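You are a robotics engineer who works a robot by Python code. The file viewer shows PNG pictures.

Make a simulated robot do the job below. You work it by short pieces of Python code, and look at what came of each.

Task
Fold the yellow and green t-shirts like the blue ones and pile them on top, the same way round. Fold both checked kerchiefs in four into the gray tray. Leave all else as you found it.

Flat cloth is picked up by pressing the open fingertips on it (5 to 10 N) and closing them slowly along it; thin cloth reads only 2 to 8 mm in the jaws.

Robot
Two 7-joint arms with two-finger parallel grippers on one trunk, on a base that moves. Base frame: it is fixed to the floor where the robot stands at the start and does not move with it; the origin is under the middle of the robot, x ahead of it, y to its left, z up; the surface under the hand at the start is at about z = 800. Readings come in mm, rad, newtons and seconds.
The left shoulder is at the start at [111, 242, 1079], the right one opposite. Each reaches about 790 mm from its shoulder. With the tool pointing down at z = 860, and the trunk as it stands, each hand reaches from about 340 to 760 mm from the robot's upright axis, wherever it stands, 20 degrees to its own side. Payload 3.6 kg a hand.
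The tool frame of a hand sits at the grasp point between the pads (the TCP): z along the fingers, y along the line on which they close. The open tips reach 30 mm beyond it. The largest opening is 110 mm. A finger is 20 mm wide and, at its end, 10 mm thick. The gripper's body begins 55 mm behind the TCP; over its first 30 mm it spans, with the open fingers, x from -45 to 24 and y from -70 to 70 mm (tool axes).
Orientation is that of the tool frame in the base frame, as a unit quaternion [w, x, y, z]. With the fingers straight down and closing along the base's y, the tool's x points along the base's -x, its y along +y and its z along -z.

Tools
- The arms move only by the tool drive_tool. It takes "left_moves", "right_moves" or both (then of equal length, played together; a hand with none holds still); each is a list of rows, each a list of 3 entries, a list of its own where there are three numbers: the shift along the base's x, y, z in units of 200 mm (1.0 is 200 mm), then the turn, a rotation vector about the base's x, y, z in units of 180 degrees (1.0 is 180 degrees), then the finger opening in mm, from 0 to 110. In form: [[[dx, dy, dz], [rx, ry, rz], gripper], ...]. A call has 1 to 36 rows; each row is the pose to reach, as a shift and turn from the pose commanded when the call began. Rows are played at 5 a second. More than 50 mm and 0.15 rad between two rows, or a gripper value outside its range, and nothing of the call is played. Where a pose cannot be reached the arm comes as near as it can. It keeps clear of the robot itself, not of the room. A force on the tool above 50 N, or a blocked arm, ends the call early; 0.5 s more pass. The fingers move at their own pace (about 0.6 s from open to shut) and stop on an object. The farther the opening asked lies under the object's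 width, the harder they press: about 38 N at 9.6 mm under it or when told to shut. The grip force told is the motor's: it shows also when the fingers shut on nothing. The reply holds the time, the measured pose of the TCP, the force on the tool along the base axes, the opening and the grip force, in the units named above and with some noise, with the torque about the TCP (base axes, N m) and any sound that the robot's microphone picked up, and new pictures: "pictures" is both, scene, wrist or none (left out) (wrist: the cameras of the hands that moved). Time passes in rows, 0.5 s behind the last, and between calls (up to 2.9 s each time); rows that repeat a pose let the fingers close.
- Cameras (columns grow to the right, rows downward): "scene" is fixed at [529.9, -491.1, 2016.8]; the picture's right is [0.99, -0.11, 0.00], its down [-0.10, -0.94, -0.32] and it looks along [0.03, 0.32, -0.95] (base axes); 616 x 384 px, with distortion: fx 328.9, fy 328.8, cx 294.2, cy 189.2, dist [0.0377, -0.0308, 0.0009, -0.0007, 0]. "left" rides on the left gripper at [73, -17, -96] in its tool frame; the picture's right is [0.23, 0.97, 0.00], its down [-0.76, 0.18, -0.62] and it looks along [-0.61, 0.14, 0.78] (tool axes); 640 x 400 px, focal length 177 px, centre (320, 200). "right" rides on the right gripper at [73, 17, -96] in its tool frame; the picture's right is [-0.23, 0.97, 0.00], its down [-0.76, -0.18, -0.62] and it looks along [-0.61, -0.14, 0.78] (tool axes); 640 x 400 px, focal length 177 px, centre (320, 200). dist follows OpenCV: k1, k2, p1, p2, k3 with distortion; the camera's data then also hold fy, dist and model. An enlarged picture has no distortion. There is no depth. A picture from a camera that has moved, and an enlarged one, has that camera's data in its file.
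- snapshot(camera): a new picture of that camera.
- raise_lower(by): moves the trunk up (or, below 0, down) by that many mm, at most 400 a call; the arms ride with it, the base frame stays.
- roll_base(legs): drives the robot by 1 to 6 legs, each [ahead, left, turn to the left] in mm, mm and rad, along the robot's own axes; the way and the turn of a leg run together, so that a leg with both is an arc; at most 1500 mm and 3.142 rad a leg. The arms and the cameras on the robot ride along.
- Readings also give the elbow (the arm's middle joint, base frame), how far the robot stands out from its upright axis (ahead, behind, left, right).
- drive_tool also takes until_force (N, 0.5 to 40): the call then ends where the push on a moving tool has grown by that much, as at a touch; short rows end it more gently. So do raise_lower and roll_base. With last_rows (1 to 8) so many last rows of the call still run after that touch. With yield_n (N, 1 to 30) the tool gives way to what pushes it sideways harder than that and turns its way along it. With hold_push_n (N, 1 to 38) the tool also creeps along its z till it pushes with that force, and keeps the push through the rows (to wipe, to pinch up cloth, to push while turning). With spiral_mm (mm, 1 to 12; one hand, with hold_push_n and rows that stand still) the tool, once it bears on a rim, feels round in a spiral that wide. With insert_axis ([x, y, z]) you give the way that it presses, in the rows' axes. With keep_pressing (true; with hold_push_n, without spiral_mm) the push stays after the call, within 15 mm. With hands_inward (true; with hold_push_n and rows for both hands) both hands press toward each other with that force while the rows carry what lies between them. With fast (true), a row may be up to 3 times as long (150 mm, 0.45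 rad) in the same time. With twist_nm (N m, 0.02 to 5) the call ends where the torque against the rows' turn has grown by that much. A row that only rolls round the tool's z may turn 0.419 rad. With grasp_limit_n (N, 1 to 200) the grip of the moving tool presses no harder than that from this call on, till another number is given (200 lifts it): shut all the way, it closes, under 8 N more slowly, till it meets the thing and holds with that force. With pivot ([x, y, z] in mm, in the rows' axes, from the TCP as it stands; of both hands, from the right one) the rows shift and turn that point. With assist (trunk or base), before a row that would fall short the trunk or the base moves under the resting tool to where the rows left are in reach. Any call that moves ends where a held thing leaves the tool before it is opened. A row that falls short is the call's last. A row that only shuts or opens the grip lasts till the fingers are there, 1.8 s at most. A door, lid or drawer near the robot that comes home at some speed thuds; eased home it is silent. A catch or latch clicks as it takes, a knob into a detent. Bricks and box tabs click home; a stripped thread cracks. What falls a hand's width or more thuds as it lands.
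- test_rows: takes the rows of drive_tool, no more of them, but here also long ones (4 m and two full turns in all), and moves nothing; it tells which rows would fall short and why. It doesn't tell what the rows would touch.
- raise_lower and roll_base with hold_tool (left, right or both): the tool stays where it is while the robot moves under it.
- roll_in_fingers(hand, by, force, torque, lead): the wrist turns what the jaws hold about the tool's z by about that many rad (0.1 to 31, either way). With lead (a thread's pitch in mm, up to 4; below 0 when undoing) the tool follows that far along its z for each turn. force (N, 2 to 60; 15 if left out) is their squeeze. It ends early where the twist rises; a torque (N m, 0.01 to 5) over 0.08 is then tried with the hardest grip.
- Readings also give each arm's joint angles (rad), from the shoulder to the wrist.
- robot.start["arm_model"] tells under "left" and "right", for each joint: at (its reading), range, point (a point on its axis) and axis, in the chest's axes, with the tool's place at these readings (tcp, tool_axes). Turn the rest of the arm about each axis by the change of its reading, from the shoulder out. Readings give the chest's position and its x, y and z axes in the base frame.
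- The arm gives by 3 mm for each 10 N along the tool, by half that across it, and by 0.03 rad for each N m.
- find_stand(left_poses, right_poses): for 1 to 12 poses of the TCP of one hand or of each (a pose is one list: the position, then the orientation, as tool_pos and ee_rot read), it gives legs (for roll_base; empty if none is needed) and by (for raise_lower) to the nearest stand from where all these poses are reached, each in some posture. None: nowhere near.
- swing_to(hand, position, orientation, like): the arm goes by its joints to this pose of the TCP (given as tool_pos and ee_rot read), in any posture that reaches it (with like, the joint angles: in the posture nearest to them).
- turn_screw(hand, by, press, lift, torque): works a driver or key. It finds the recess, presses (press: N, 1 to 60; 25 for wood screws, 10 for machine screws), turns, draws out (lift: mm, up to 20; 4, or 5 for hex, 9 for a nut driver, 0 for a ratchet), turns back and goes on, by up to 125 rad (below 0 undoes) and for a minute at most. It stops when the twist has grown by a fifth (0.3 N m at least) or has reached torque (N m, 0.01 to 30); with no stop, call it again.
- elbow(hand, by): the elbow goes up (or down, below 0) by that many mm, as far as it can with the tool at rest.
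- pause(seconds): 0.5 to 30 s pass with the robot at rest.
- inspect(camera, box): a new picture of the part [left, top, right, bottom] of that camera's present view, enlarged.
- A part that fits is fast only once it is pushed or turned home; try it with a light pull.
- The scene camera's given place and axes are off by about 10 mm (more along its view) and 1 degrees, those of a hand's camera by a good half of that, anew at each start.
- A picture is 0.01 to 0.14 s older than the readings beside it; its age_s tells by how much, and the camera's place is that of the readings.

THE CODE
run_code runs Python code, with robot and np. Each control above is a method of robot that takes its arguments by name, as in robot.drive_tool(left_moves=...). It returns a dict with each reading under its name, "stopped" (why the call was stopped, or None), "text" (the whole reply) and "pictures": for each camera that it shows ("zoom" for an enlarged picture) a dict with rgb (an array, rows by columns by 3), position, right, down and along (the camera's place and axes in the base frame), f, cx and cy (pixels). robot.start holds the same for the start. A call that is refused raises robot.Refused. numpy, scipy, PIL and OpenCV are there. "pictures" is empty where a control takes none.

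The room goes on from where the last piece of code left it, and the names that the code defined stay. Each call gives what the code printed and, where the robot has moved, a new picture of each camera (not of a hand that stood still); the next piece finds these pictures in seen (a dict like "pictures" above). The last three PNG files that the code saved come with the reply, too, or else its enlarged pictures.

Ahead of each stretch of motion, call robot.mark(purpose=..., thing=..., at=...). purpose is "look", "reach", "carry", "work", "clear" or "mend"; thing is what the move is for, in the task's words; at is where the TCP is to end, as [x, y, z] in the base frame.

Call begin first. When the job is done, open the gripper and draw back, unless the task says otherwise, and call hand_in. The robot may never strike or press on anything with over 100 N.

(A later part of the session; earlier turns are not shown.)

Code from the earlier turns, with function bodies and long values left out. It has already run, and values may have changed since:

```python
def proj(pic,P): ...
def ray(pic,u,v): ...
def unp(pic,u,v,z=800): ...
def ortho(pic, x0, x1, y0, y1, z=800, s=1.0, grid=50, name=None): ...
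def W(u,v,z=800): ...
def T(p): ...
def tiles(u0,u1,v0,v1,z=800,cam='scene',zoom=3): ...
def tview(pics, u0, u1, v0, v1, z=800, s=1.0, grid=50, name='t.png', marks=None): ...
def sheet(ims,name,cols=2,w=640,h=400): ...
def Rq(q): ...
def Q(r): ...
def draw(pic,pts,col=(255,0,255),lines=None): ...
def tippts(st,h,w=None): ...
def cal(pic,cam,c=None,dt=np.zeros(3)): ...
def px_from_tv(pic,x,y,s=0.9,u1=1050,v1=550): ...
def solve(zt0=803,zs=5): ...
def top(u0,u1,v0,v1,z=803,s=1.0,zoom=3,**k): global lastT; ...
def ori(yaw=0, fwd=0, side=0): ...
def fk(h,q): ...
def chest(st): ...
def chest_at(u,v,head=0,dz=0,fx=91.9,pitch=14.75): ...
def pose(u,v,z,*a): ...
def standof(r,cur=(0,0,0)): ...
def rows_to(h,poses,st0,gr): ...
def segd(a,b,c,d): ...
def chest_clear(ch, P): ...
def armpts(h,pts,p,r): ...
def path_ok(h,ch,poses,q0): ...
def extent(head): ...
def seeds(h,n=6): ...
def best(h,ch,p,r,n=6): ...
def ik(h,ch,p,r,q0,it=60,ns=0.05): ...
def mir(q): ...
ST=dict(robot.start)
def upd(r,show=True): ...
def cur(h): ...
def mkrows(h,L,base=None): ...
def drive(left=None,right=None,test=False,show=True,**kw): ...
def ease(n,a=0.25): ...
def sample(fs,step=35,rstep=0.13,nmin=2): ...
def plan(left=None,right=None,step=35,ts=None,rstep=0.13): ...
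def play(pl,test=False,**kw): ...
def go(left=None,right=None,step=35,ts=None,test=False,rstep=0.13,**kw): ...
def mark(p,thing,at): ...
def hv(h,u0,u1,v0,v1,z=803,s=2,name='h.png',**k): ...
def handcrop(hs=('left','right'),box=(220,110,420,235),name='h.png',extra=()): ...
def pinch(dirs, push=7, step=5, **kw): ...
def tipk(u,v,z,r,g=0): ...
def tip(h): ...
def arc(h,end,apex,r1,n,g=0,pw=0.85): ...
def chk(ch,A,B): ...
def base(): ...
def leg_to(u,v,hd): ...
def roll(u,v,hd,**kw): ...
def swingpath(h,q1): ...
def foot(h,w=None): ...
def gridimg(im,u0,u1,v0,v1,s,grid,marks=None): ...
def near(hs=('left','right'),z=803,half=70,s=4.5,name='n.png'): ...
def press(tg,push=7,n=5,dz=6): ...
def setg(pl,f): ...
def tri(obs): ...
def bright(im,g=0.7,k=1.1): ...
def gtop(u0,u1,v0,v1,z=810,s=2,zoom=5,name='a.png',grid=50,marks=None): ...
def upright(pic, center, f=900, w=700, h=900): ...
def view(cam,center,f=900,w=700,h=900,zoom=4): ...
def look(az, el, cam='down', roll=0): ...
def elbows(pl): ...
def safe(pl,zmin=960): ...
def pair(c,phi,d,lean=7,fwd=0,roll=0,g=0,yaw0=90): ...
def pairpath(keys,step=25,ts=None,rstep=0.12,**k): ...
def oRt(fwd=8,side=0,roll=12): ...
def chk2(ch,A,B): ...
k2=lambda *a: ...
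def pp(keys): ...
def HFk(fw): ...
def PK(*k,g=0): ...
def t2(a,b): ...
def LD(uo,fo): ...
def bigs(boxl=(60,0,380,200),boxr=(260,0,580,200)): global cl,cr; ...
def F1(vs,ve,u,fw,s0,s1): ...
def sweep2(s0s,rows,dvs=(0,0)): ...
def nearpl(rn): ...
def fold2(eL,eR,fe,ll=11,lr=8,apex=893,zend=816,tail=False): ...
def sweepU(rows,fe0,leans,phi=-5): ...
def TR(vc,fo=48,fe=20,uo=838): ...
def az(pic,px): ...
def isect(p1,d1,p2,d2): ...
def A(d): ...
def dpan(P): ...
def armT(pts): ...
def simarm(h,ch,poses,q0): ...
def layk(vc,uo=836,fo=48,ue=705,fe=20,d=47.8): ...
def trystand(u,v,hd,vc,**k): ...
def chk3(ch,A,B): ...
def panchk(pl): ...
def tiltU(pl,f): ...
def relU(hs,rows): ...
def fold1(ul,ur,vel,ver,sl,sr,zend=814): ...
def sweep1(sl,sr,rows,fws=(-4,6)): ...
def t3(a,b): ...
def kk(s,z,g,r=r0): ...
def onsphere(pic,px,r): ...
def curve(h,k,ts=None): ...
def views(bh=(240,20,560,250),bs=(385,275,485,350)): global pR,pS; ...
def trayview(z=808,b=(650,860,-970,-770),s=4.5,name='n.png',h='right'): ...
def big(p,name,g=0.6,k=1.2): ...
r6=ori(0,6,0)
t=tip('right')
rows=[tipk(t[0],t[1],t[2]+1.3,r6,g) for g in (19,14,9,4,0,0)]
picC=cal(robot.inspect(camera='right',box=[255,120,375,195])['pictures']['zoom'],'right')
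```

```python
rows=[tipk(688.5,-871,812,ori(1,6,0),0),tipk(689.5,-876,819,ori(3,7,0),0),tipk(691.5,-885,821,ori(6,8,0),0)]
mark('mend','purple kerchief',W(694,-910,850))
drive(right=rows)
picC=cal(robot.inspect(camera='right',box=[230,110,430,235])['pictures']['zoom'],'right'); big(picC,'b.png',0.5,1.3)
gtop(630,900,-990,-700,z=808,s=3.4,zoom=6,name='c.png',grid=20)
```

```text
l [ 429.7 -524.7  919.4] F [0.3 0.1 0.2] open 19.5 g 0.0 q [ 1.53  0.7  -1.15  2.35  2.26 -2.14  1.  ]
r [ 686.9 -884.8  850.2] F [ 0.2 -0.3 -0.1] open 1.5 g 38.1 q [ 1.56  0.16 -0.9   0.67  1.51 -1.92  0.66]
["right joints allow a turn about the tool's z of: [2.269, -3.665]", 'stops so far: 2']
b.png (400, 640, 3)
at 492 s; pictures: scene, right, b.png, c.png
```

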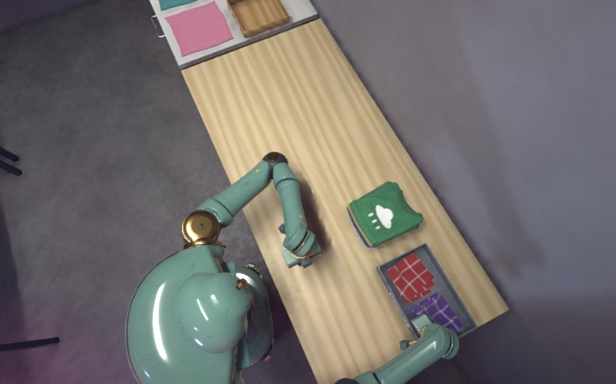

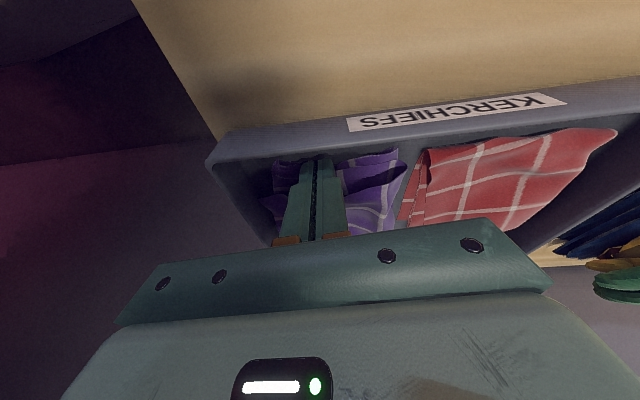

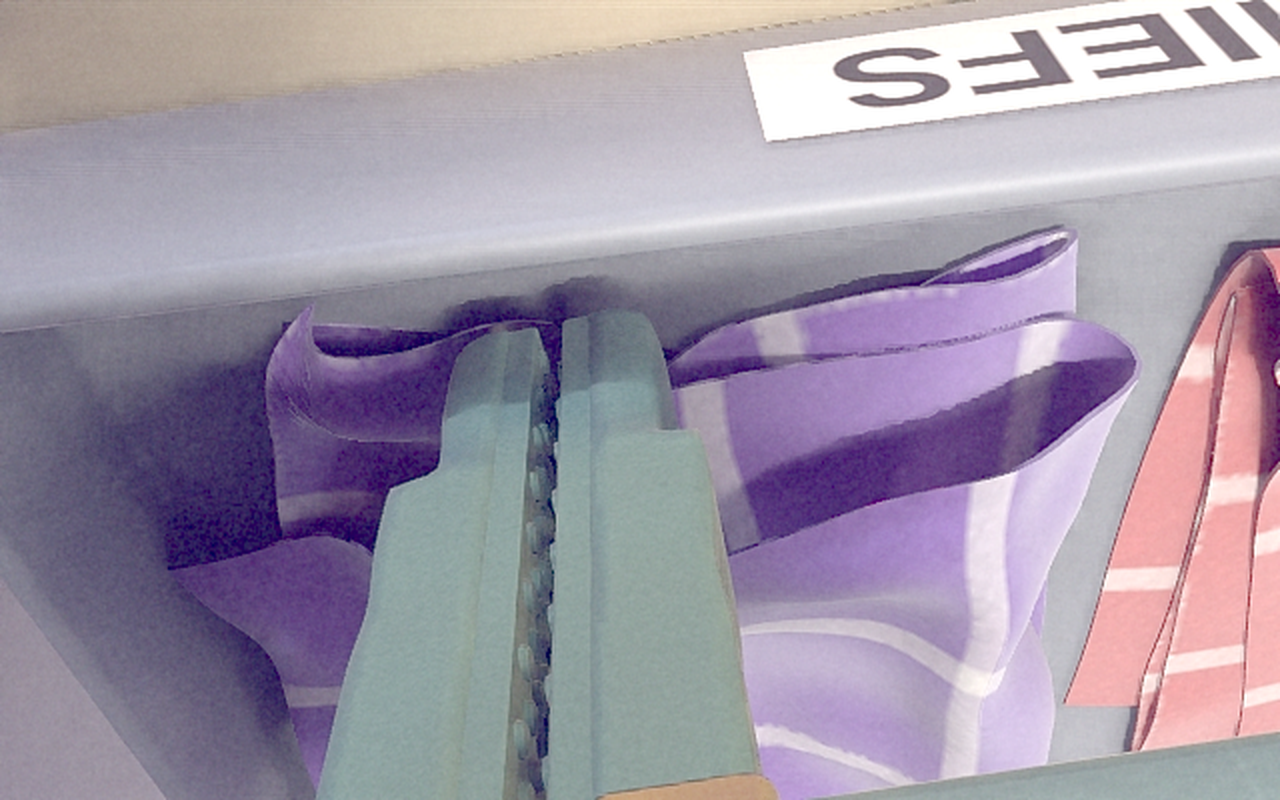

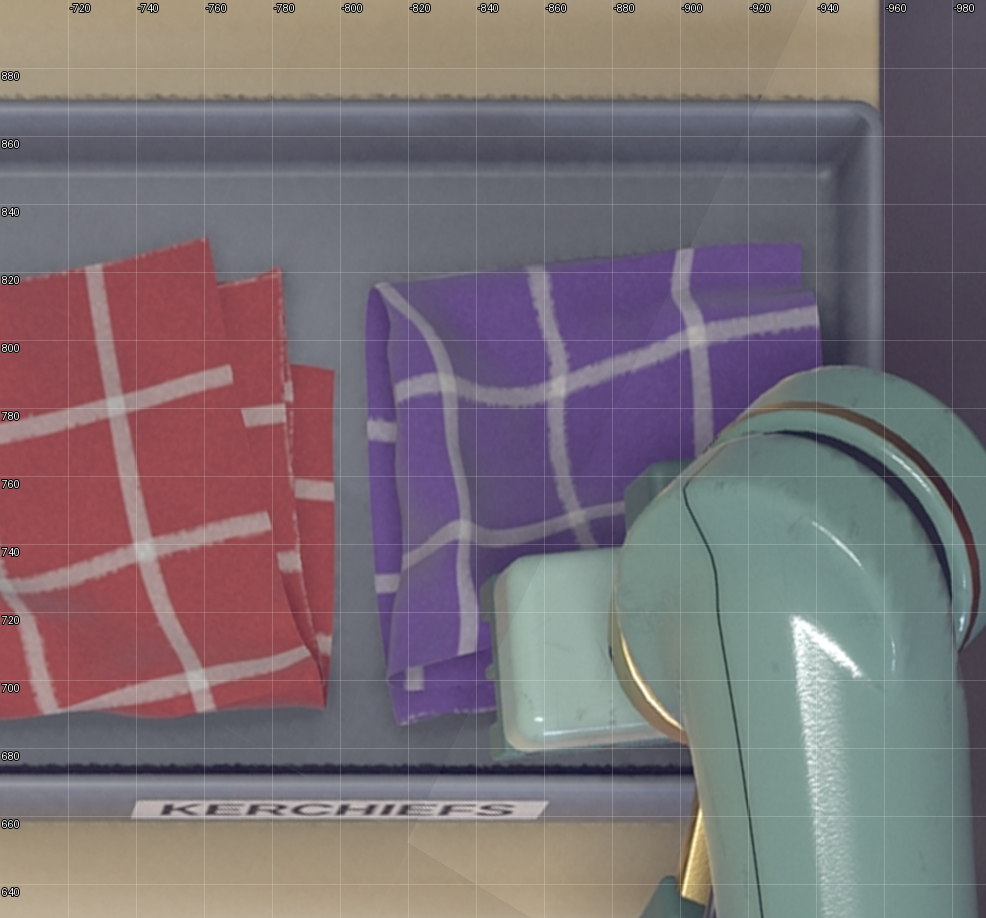

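```python
trayview(b=(650,850,-970,-770))
```

```text
at 492 s; pictures: n.png
```

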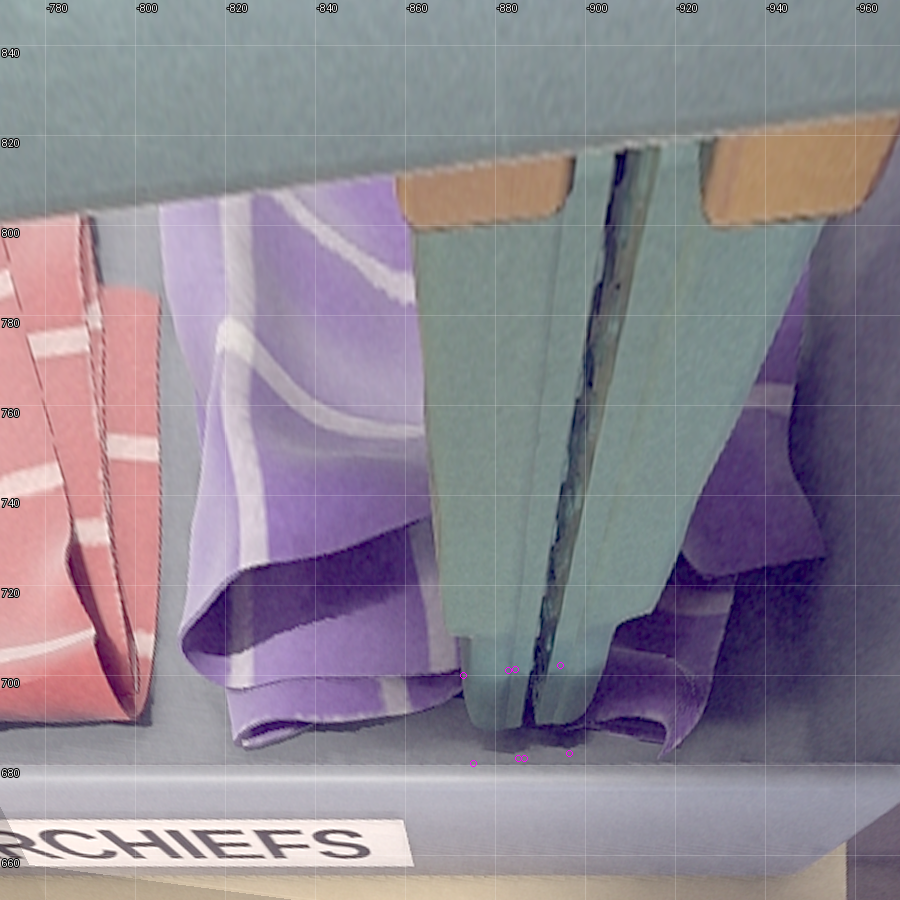

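```python
rows=[tipk(693.5,-893,821,ori(9,9,0),0),tipk(696,-901,820,ori(12,10,0),0),tipk(697,-904,817,ori(13,10,0),0)]
pl={'right':rows}; print(panchk(pl))
drive(right=rows)
picC=cal(robot.inspect(camera='right',box=[230,110,430,235])['pictures']['zoom'],'right'); big(picC,'b.png',0.5,1.3)
gtop(630,900,-990,-700,z=808,s=3.4,zoom=6,name='c.png',grid=20)
trayview(b=(650,850,-970,-770))
```

```text
panel 142
True
l [ 429.7 -524.7  919.4] F [0.3 0.1 0.3] open 19.5 g 0.1 q [ 1.53  0.7  -1.15  2.35  2.26 -2.14  1.  ]
r [ 691.6 -903.4  847.1] F [ 0.2 -0.2  0.1] open 1.5 g 37.7 q [ 1.56  0.17 -0.89  0.63  1.48 -1.85  0.46]
["right joints allow a turn about the tool's z of: [2.443, -3.316]", 'stops so far: 2']
b.png (400, 640, 3)
at 493 s; pictures: scene, right, b.png, c.png, n.png
```

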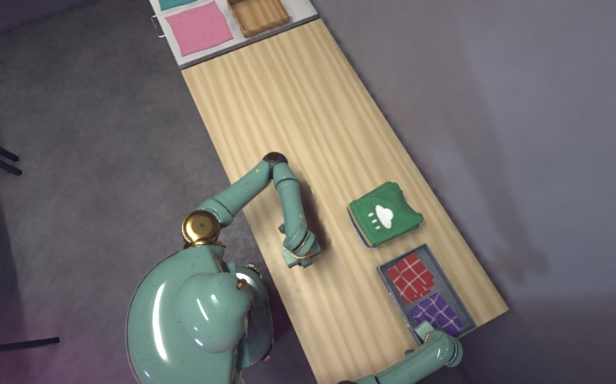

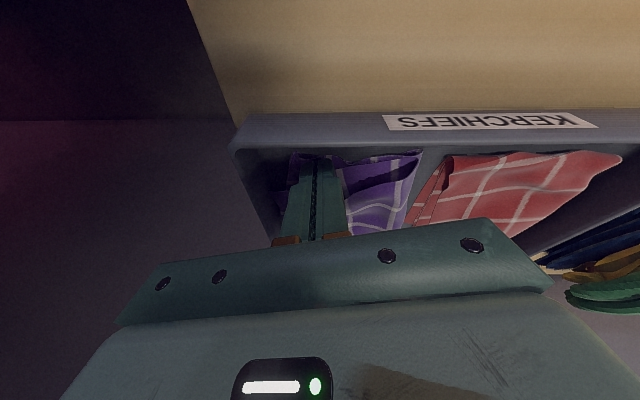

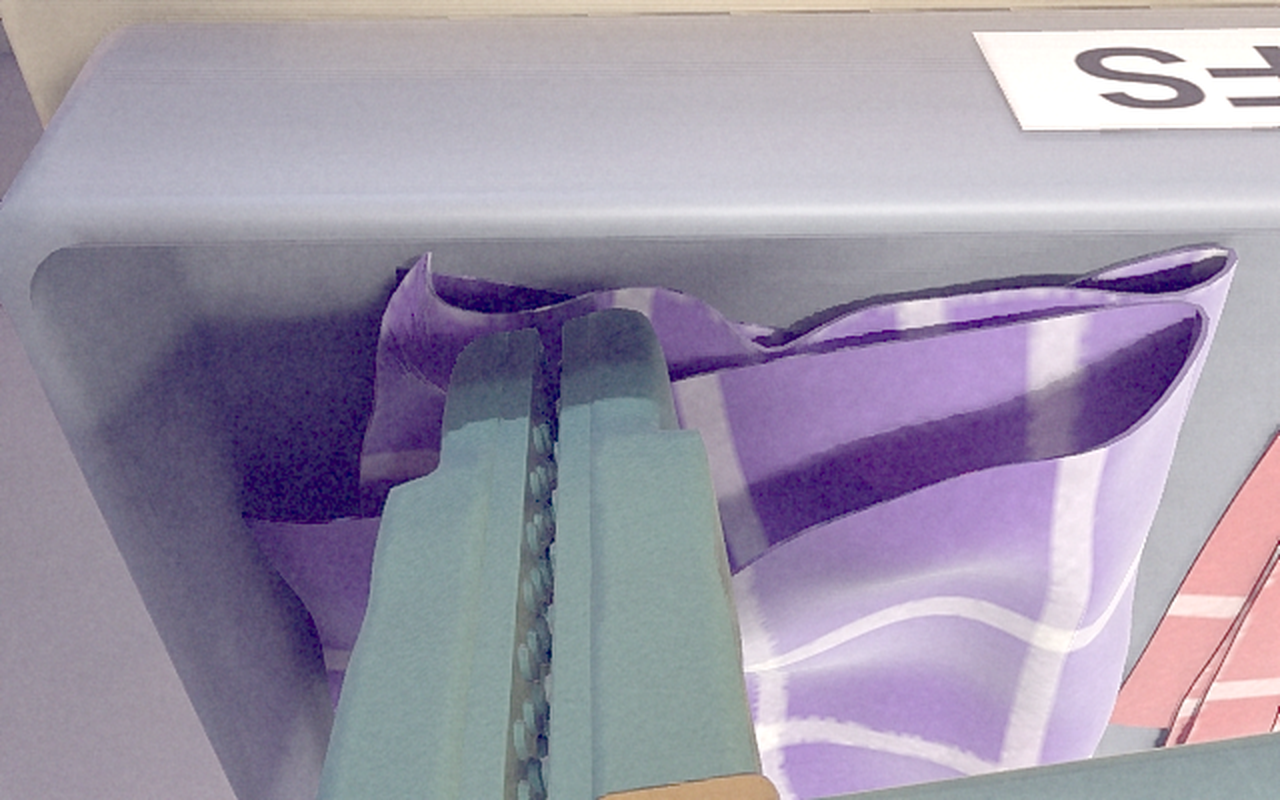

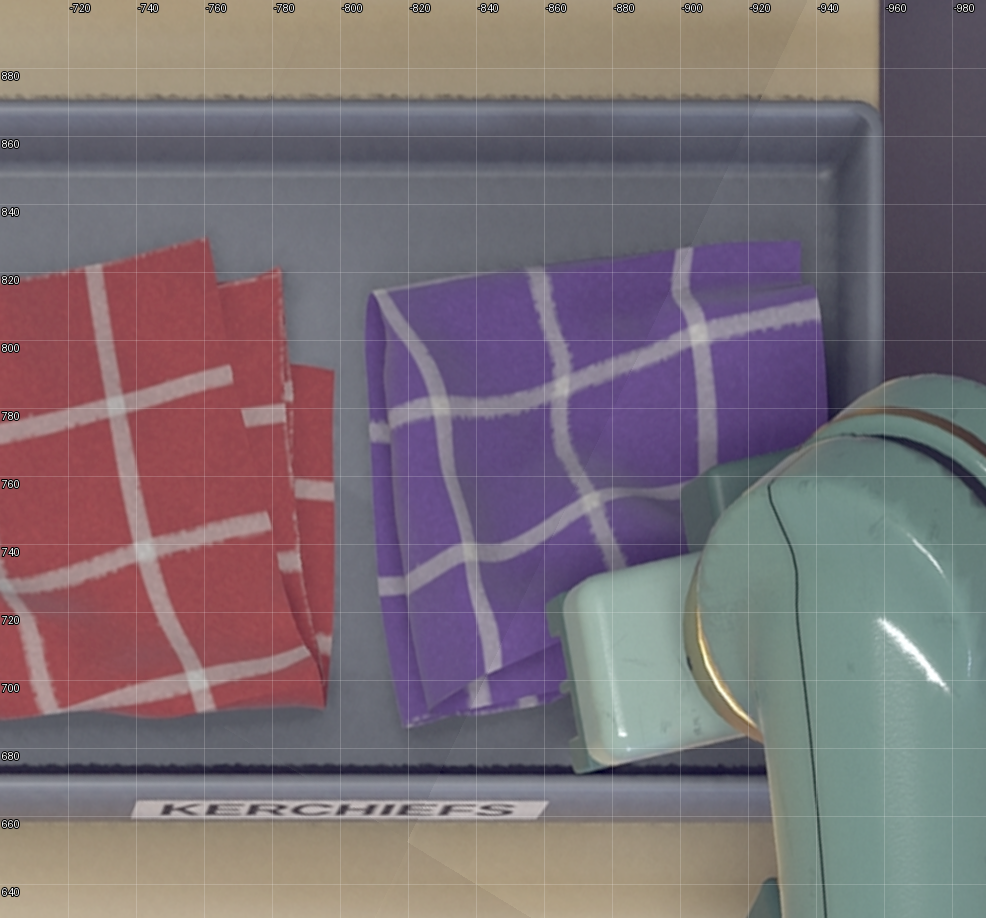

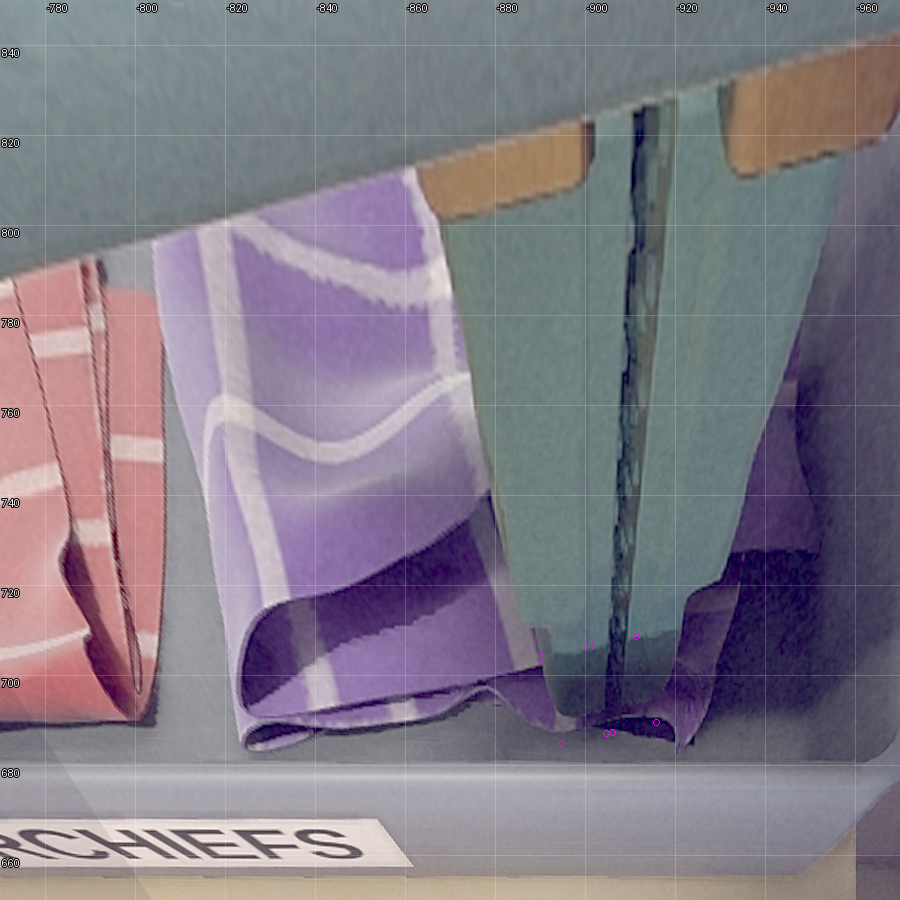

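```python
rows=[tipk(697,-905,817,ori(13,10,0),12),tipk(696,-907,820,ori(13,10,0),14),tipk(695,-910,828,ori(14,10,0),14),tipk(695,-912,842,ori(16,11,0),16)]
ST_=dict(ST)
mark('clear','purple kerchief',W(720,-925,885))
drive(right=rows,show=False)
picA=cal(robot.inspect(camera='right',box=[220,60,460,210])['pictures']['zoom'],'right'); big(picA,'a.png',0.5,1.3)
trayview(b=(650,850,-970,-770))
gtop(630,900,-990,-700,z=808,s=3.4,zoom=6,name='c.png',grid=20)
```

```text
a.png (400, 640, 3)
at 494 s; pictures: scene, right, a.png, n.png, c.png
```

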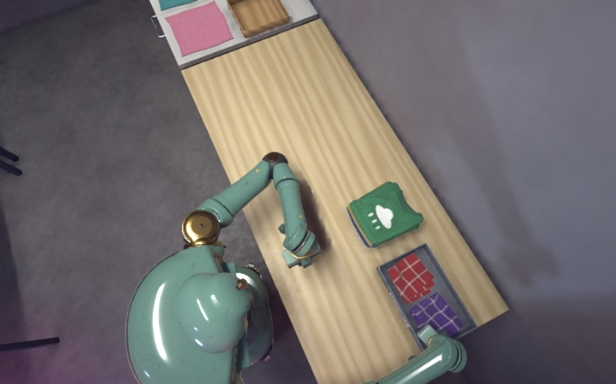

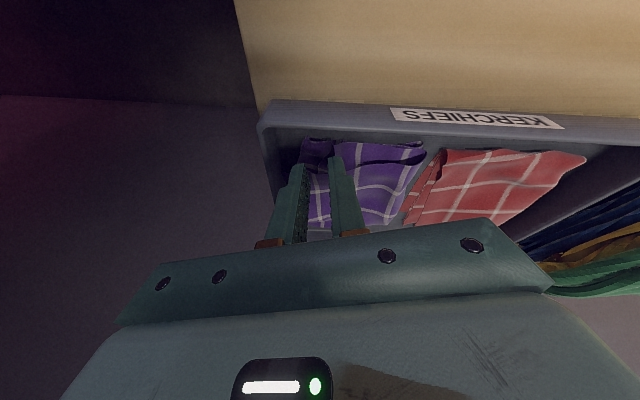

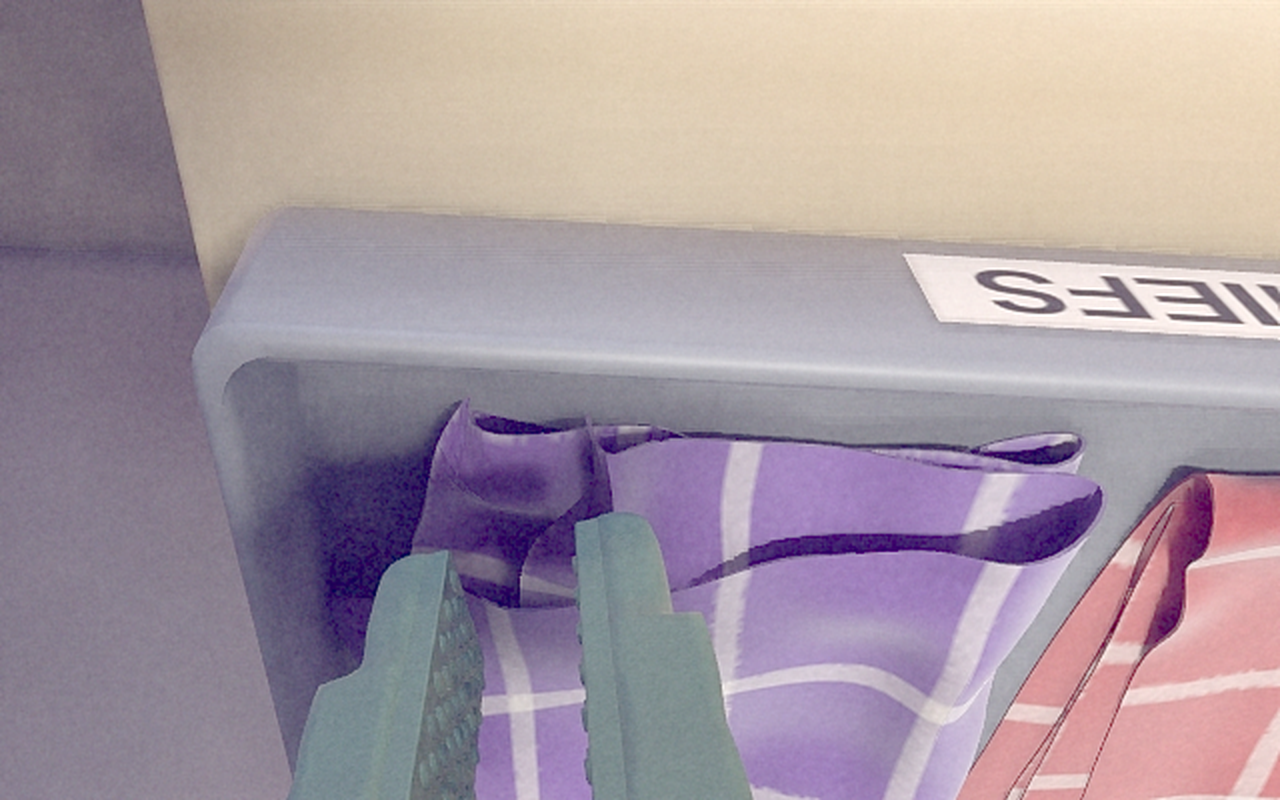

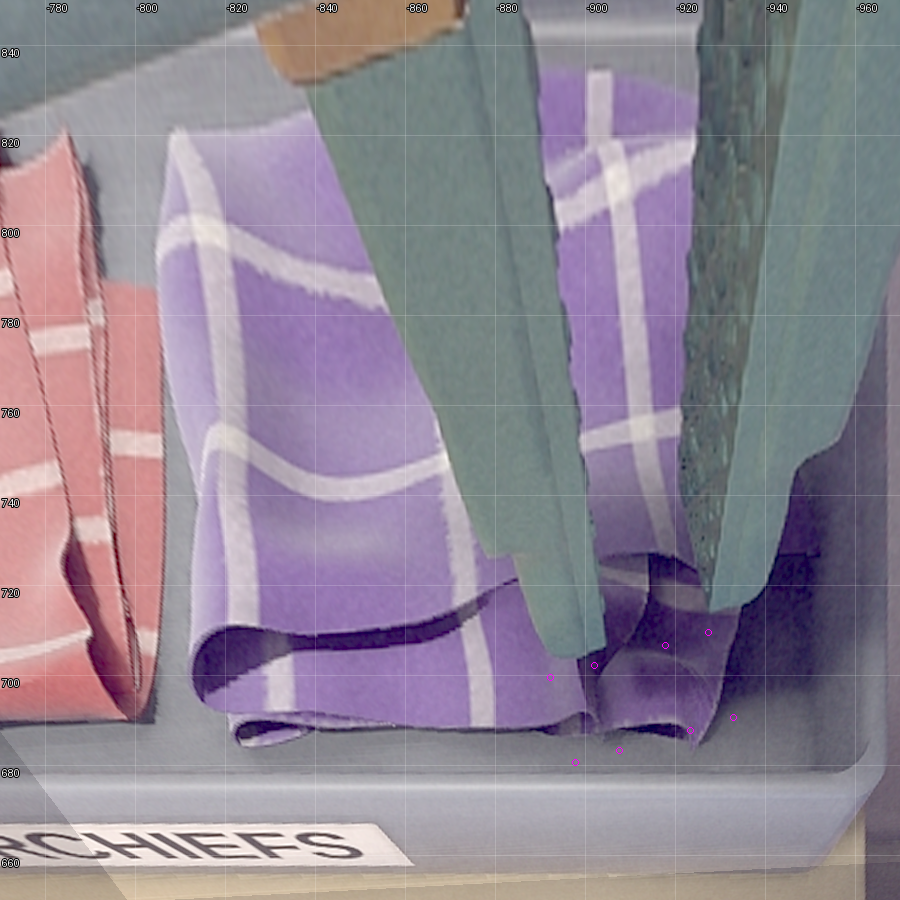

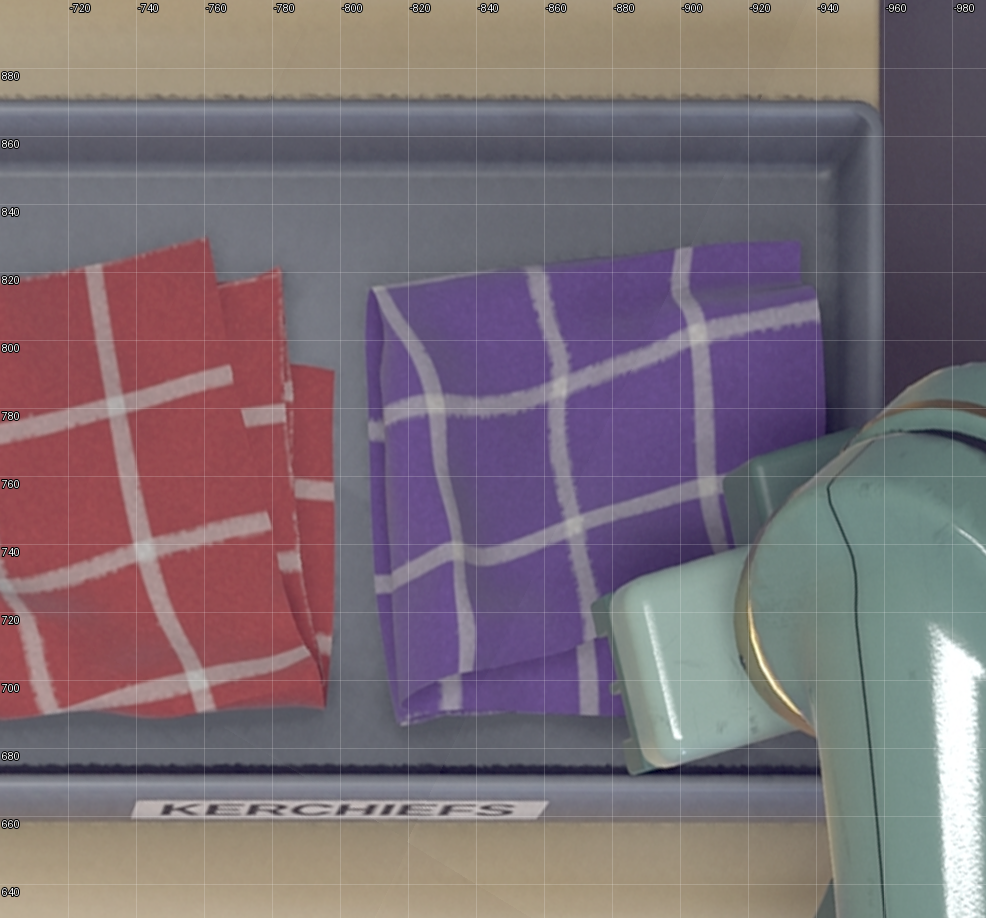

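```python
for yaw in (90,70):
  for f in (16,20,24):
    keys=[tipk(708,-920,858,ori((16+yaw)/2,15,0),22),tipk(728,-932,848,ori(yaw,f,0),26),tipk(733,-934,808,ori(yaw,f,0),26),tipk(708,-912,820,ori(yaw-10,f-5,0),26)]
    pl=plan(right=keys,step=30)
    print(yaw,f,len(pl['right']),safe(pl,915),panchk(pl))
```

```text
test: right hand would fall short: row 12, 13 (row 12: the arm is stretched; short by 5.0 mm and 0.0 rad; another posture of the arm reaches the last pose; with assist the robot looks for a place from which the rows are in reach)
right lowest elbow [ 366. -923. 1021.] end q [ 1.73 -0.04 -0.74  0.06  1.25 -1.6  -1.07]
panel 125
90 16 15 False True
test: every row is in reach
right lowest elbow [ 363. -923. 1008.] end q [ 1.53  0.22 -0.9   0.71  1.43 -1.75 -0.74]
panel 120
90 20 15 True True
test: every row is in reach
right lowest elbow [ 350. -941.  994.] end q [ 1.48  0.29 -0.91  0.87  1.41 -1.71 -0.69]
panel 110
90 24 15 True True
test: right hand would fall short: row 10 (row 10: the arm is stretched; short by 22.0 mm and 0.052 rad; another posture of the arm reaches the last pose; with assist the robot looks for a place from which the rows are in reach)
right lowest elbow [ 366. -923. 1021.] end q [ 1.73 -0.04 -0.74  0.06  1.24 -1.6  -0.72]
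panel 125
70 16 12 False True
test: every row is in reach
right lowest elbow [ 363. -923. 1008.] end q [ 1.53  0.22 -0.89  0.71  1.43 -1.76 -0.39]
panel 121
70 20 12 True True
test: every row is in reach
right lowest elbow [ 351. -941.  993.] end q [ 1.48  0.29 -0.9   0.87  1.4  -1.71 -0.34]
panel 111
70 24 12 True True
at 494 s; pictures: scene
```

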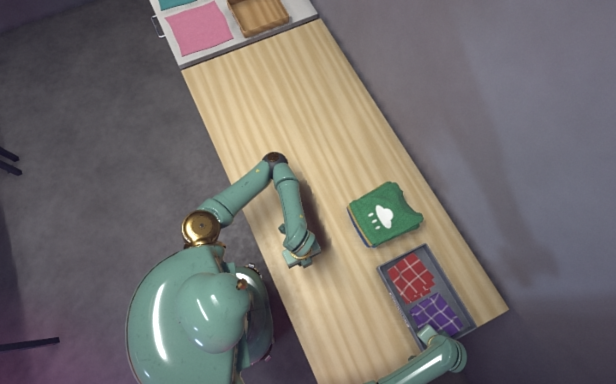

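```python
picA=cal(robot.inspect(camera='right',box=[255,110,375,200])['pictures']['zoom'],'right')
keys=[tipk(708,-920,853,ori(53,15,0),22),tipk(728,-930,846,ori(90,20,0),26)]
pl=plan(right=keys,step=30)
mark('mend','purple kerchief',pl['right'][-1][0])
play(pl)
picB=cal(robot.inspect(camera='right',box=[250,50,490,200])['pictures']['zoom'],'right'); big(picA,'a.png',0.5,1.3); big(picB,'b.png',0.5,1.3)
trayview(b=(650,850,-970,-770))
```

```text
l [ 429.7 -524.8  919.4] F [0.1 0.1 0.2] open 19.5 g 0.1 q [ 1.53  0.7  -1.15  2.35  2.26 -2.14  1.  ]
r [ 718.1 -930.3  873.9] F [0.  0.1 0.3] open 25.5 g 0.0 q [ 1.58  0.22 -0.88  0.66  1.4  -1.67 -1.01]
["right joints allow a turn about the tool's z of: [4.014, -1.92]", 'stops so far: 2']
a.png (400, 640, 3)
b.png (400, 640, 3)
at 497 s; pictures: scene, right, a.png, b.png, n.png
```

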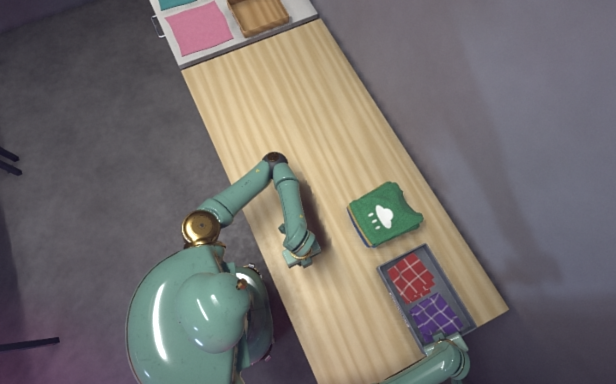

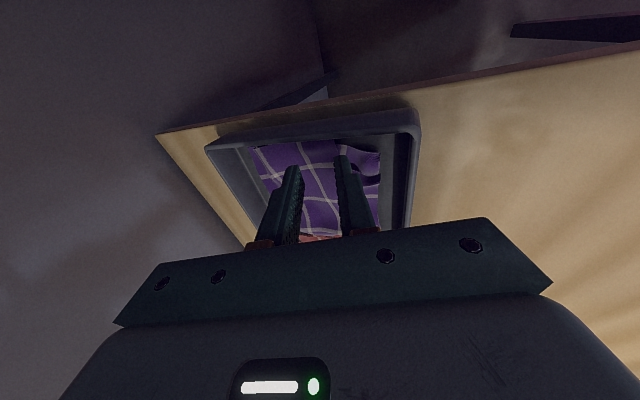

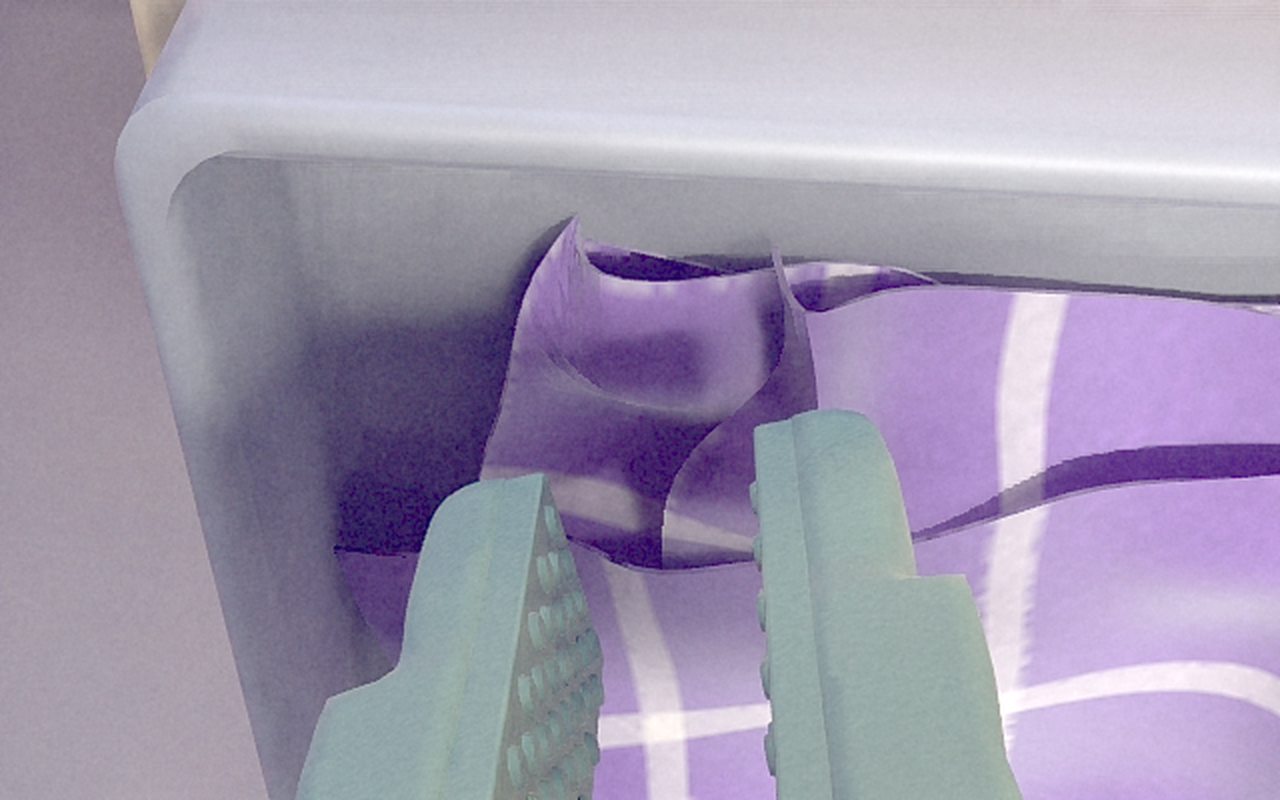

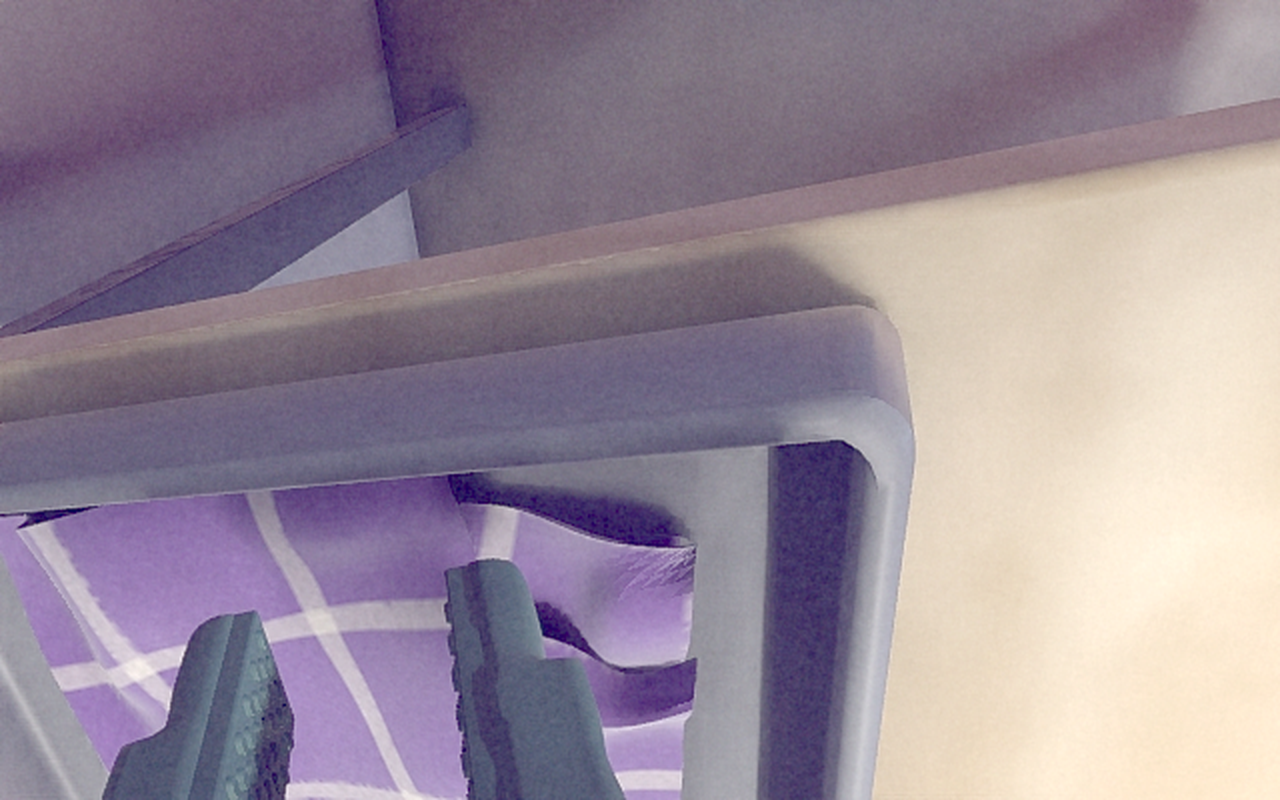

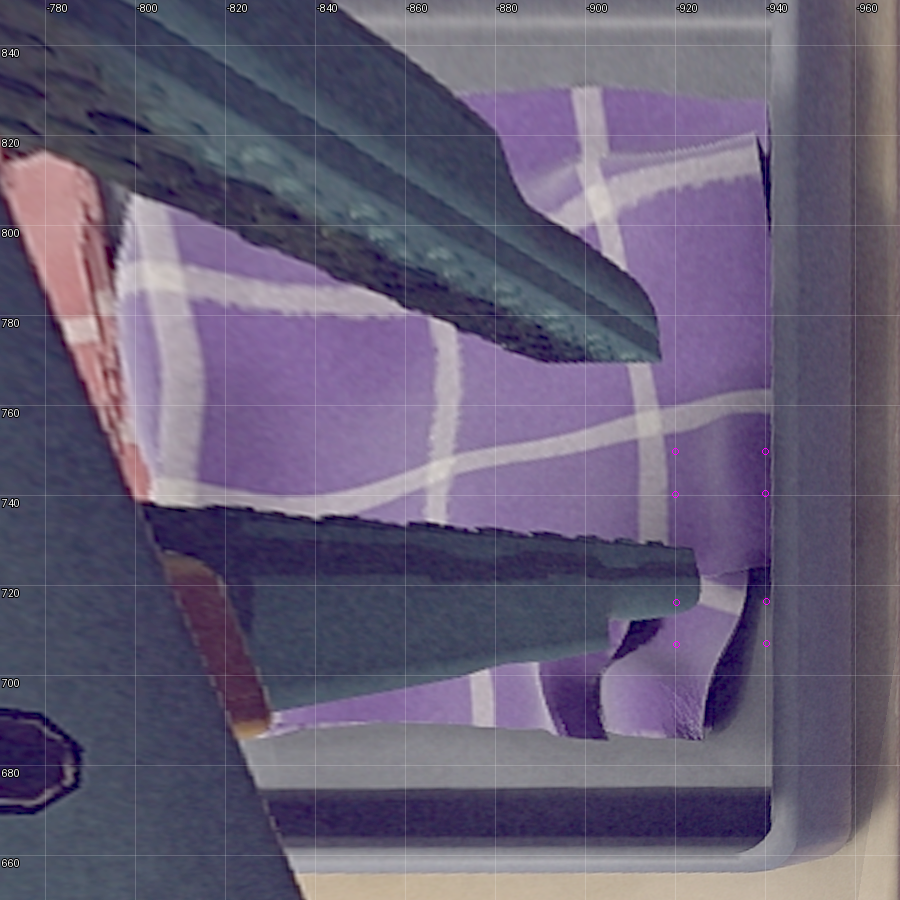

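```python
r22=ori(90,23,0)
rows=[tipk(741,-927,836,ori(90,22,0),12),tipk(750,-925,824,r22,0),tipk(751,-925,818,r22,0)]
pl={'right':rows+[tipk(751,-925,808,r22,0)]}; print(safe(pl,915),panchk(pl))
mark('mend','purple kerchief',W(716,-914,838))
drive(right=rows,show=False)
drive(right=[tipk(751.5,-925,815,r22,0)]*3,hold_push_n=3.5)
t=tip('right'); print(t)
trayview(b=(650,850,-970,-770),name='a.png')
rows=[tipk(t[0]-s,t[1]+0.42*s,t[2]-0.3,r22,0) for s in (3,7,11)]
drive(right=rows,hold_push_n=3)
print(tip('right'))
trayview(b=(650,850,-970,-770))
gtop(630,900,-990,-700,z=808,s=3.4,zoom=6,name='c.png',grid=20)
```

```text
test: every row is in reach
right lowest elbow [ 370. -914. 1024.] end q [ 1.6   0.11 -0.9   0.38  1.3  -1.39 -1.22]
panel 131
True True
l [ 429.7 -524.7  919.4] F [0.2 0.  0.3] open 19.5 g 0.1 q [ 1.53  0.7  -1.15  2.35  2.26 -2.14  1.  ]
r [ 740.7 -924.6  838.6] F [ 0.1 -0.   0. ] open 0.0 g 29.4 q [ 1.61  0.1  -0.89  0.37  1.3  -1.4  -1.22]
["right joints allow a turn about the tool's z of: [4.363, -1.745]", 'stops so far: 2']
[ 752.402 -924.637  810.997]
l [ 429.6 -524.6  919.4] F [0.2 0.3 0.3] open 19.5 g 0.1 q [ 1.53  0.7  -1.15  2.35  2.26 -2.14  1.  ]
r [ 731.1 -920.4  836.1] F [ 0.4 -0.   1.9] open 0.0 g 29.5 q [ 1.53  0.18 -0.89  0.59  1.3  -1.48 -1.09]
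["right joints allow a turn about the tool's z of: [4.189, -1.92]", 'stops so far: 2']
[ 742.867 -920.434  808.516]
at 500 s; pictures: scene, right, a.png, n.png, c.png
```

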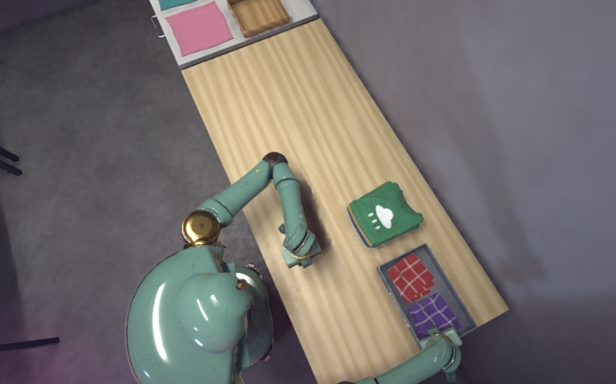

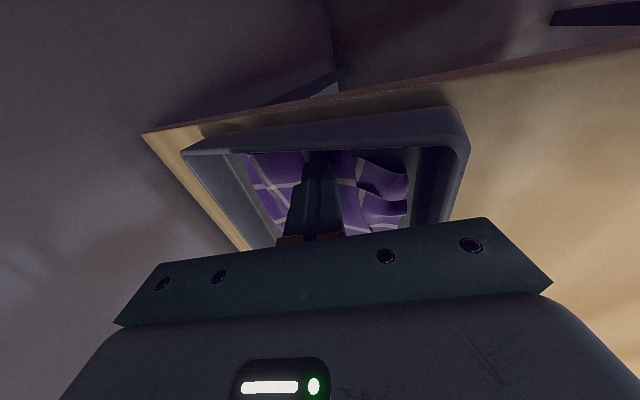

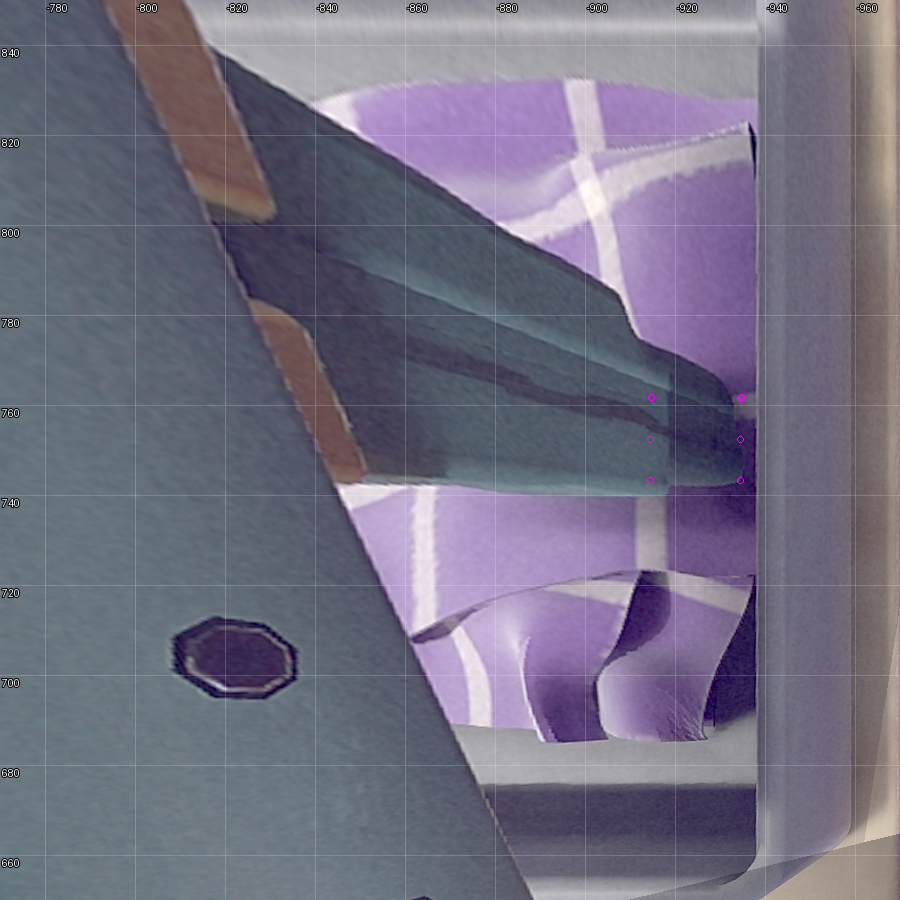

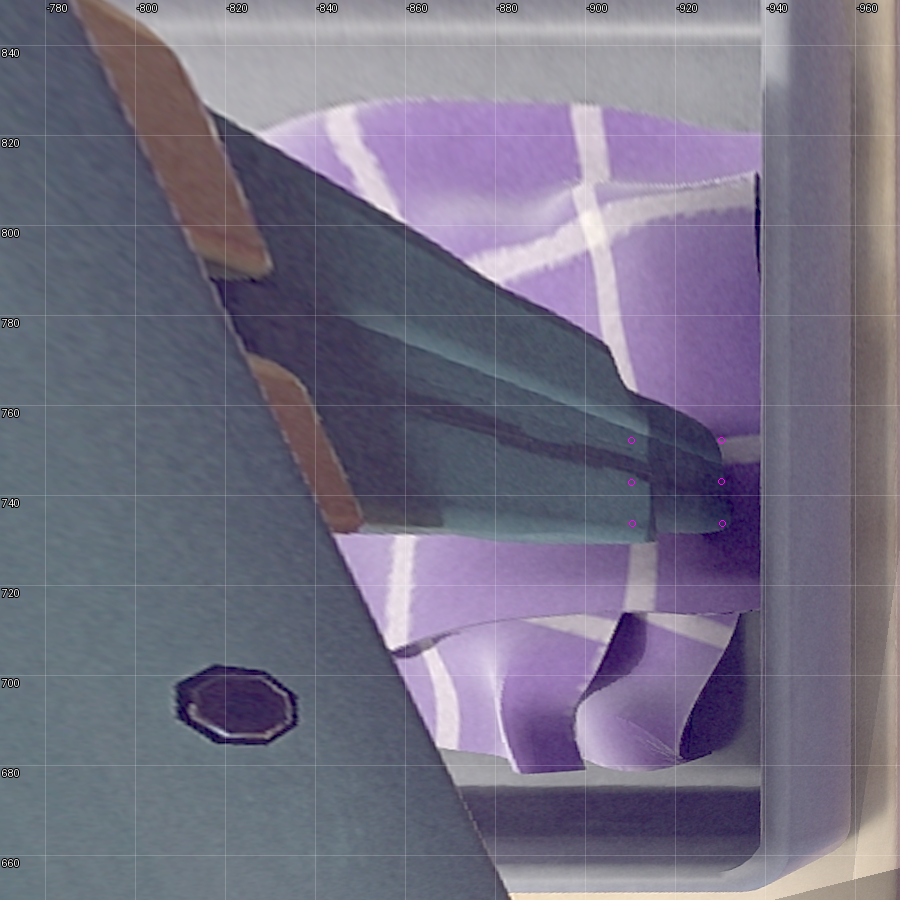

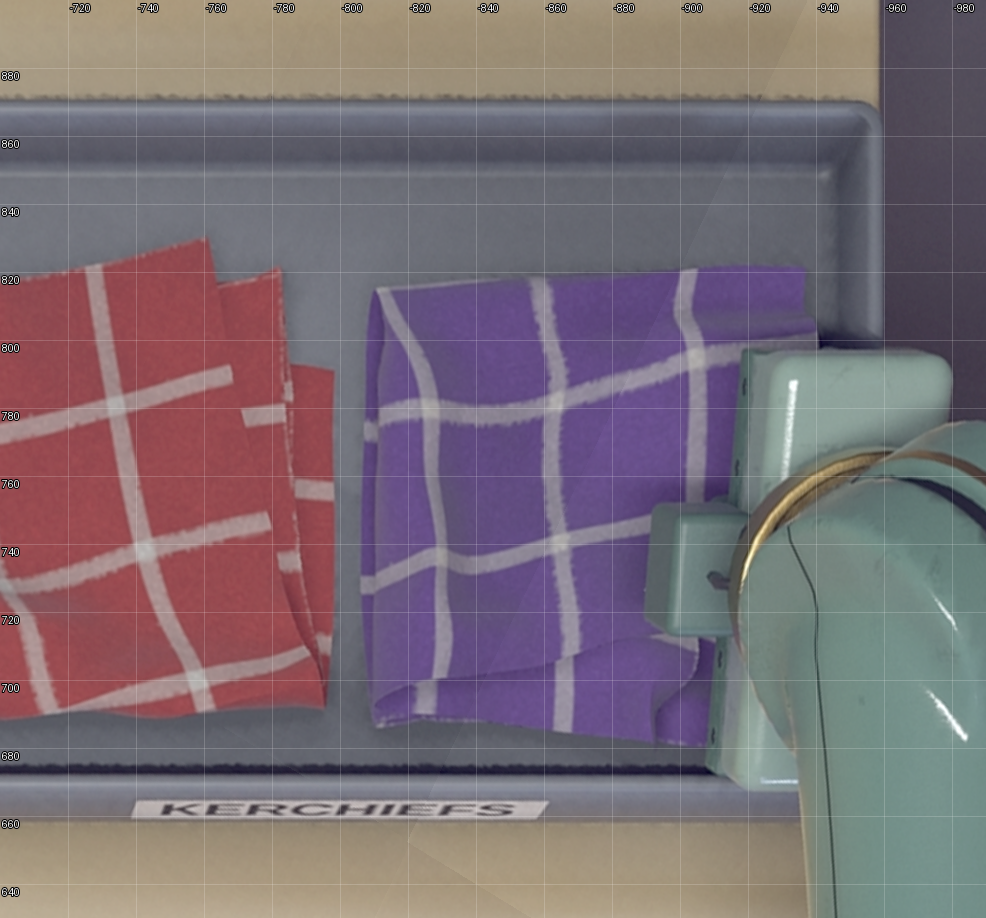

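```python
pR=cal(robot.inspect(camera='right',box=[270,130,430,250])['pictures']['zoom'],'right'); big(pR,'h.png',0.5,1.3)
pS=cal(robot.inspect(camera='scene',box=[405,295,465,345])['pictures']['zoom'],'scene'); big(pS,'s.png',0.6,1.2)
p,r=cur('right')
def ontool(pic,px,x=10):
    d=r.inv().apply(ray(pic,*px)); o=r.inv().apply(np.array(pic['position'])-p); s=(x-o[0])/d[0]; return (o+s*d).round(1)
pF=robot.snapshot(camera='right')['pictures']['right']; pF=cal(pF,'right')
for px in [(331,160),(333,180),(337,181),(346,235),(316,160)]: print(px,ontool(pF,px))
```

```text
h.png (400, 640, 3)
s.png (385, 616, 3)
(331, 160) [10.  11.7 26.9]
(333, 180) [10.  11.8  0.1]
(337, 181) [10.  14.1 -1.9]
(346, 235) [ 10.   15.  -43.5]
(316, 160) [10.   0.3 32.2]
at 500 s; pictures: h.png, s.png
```

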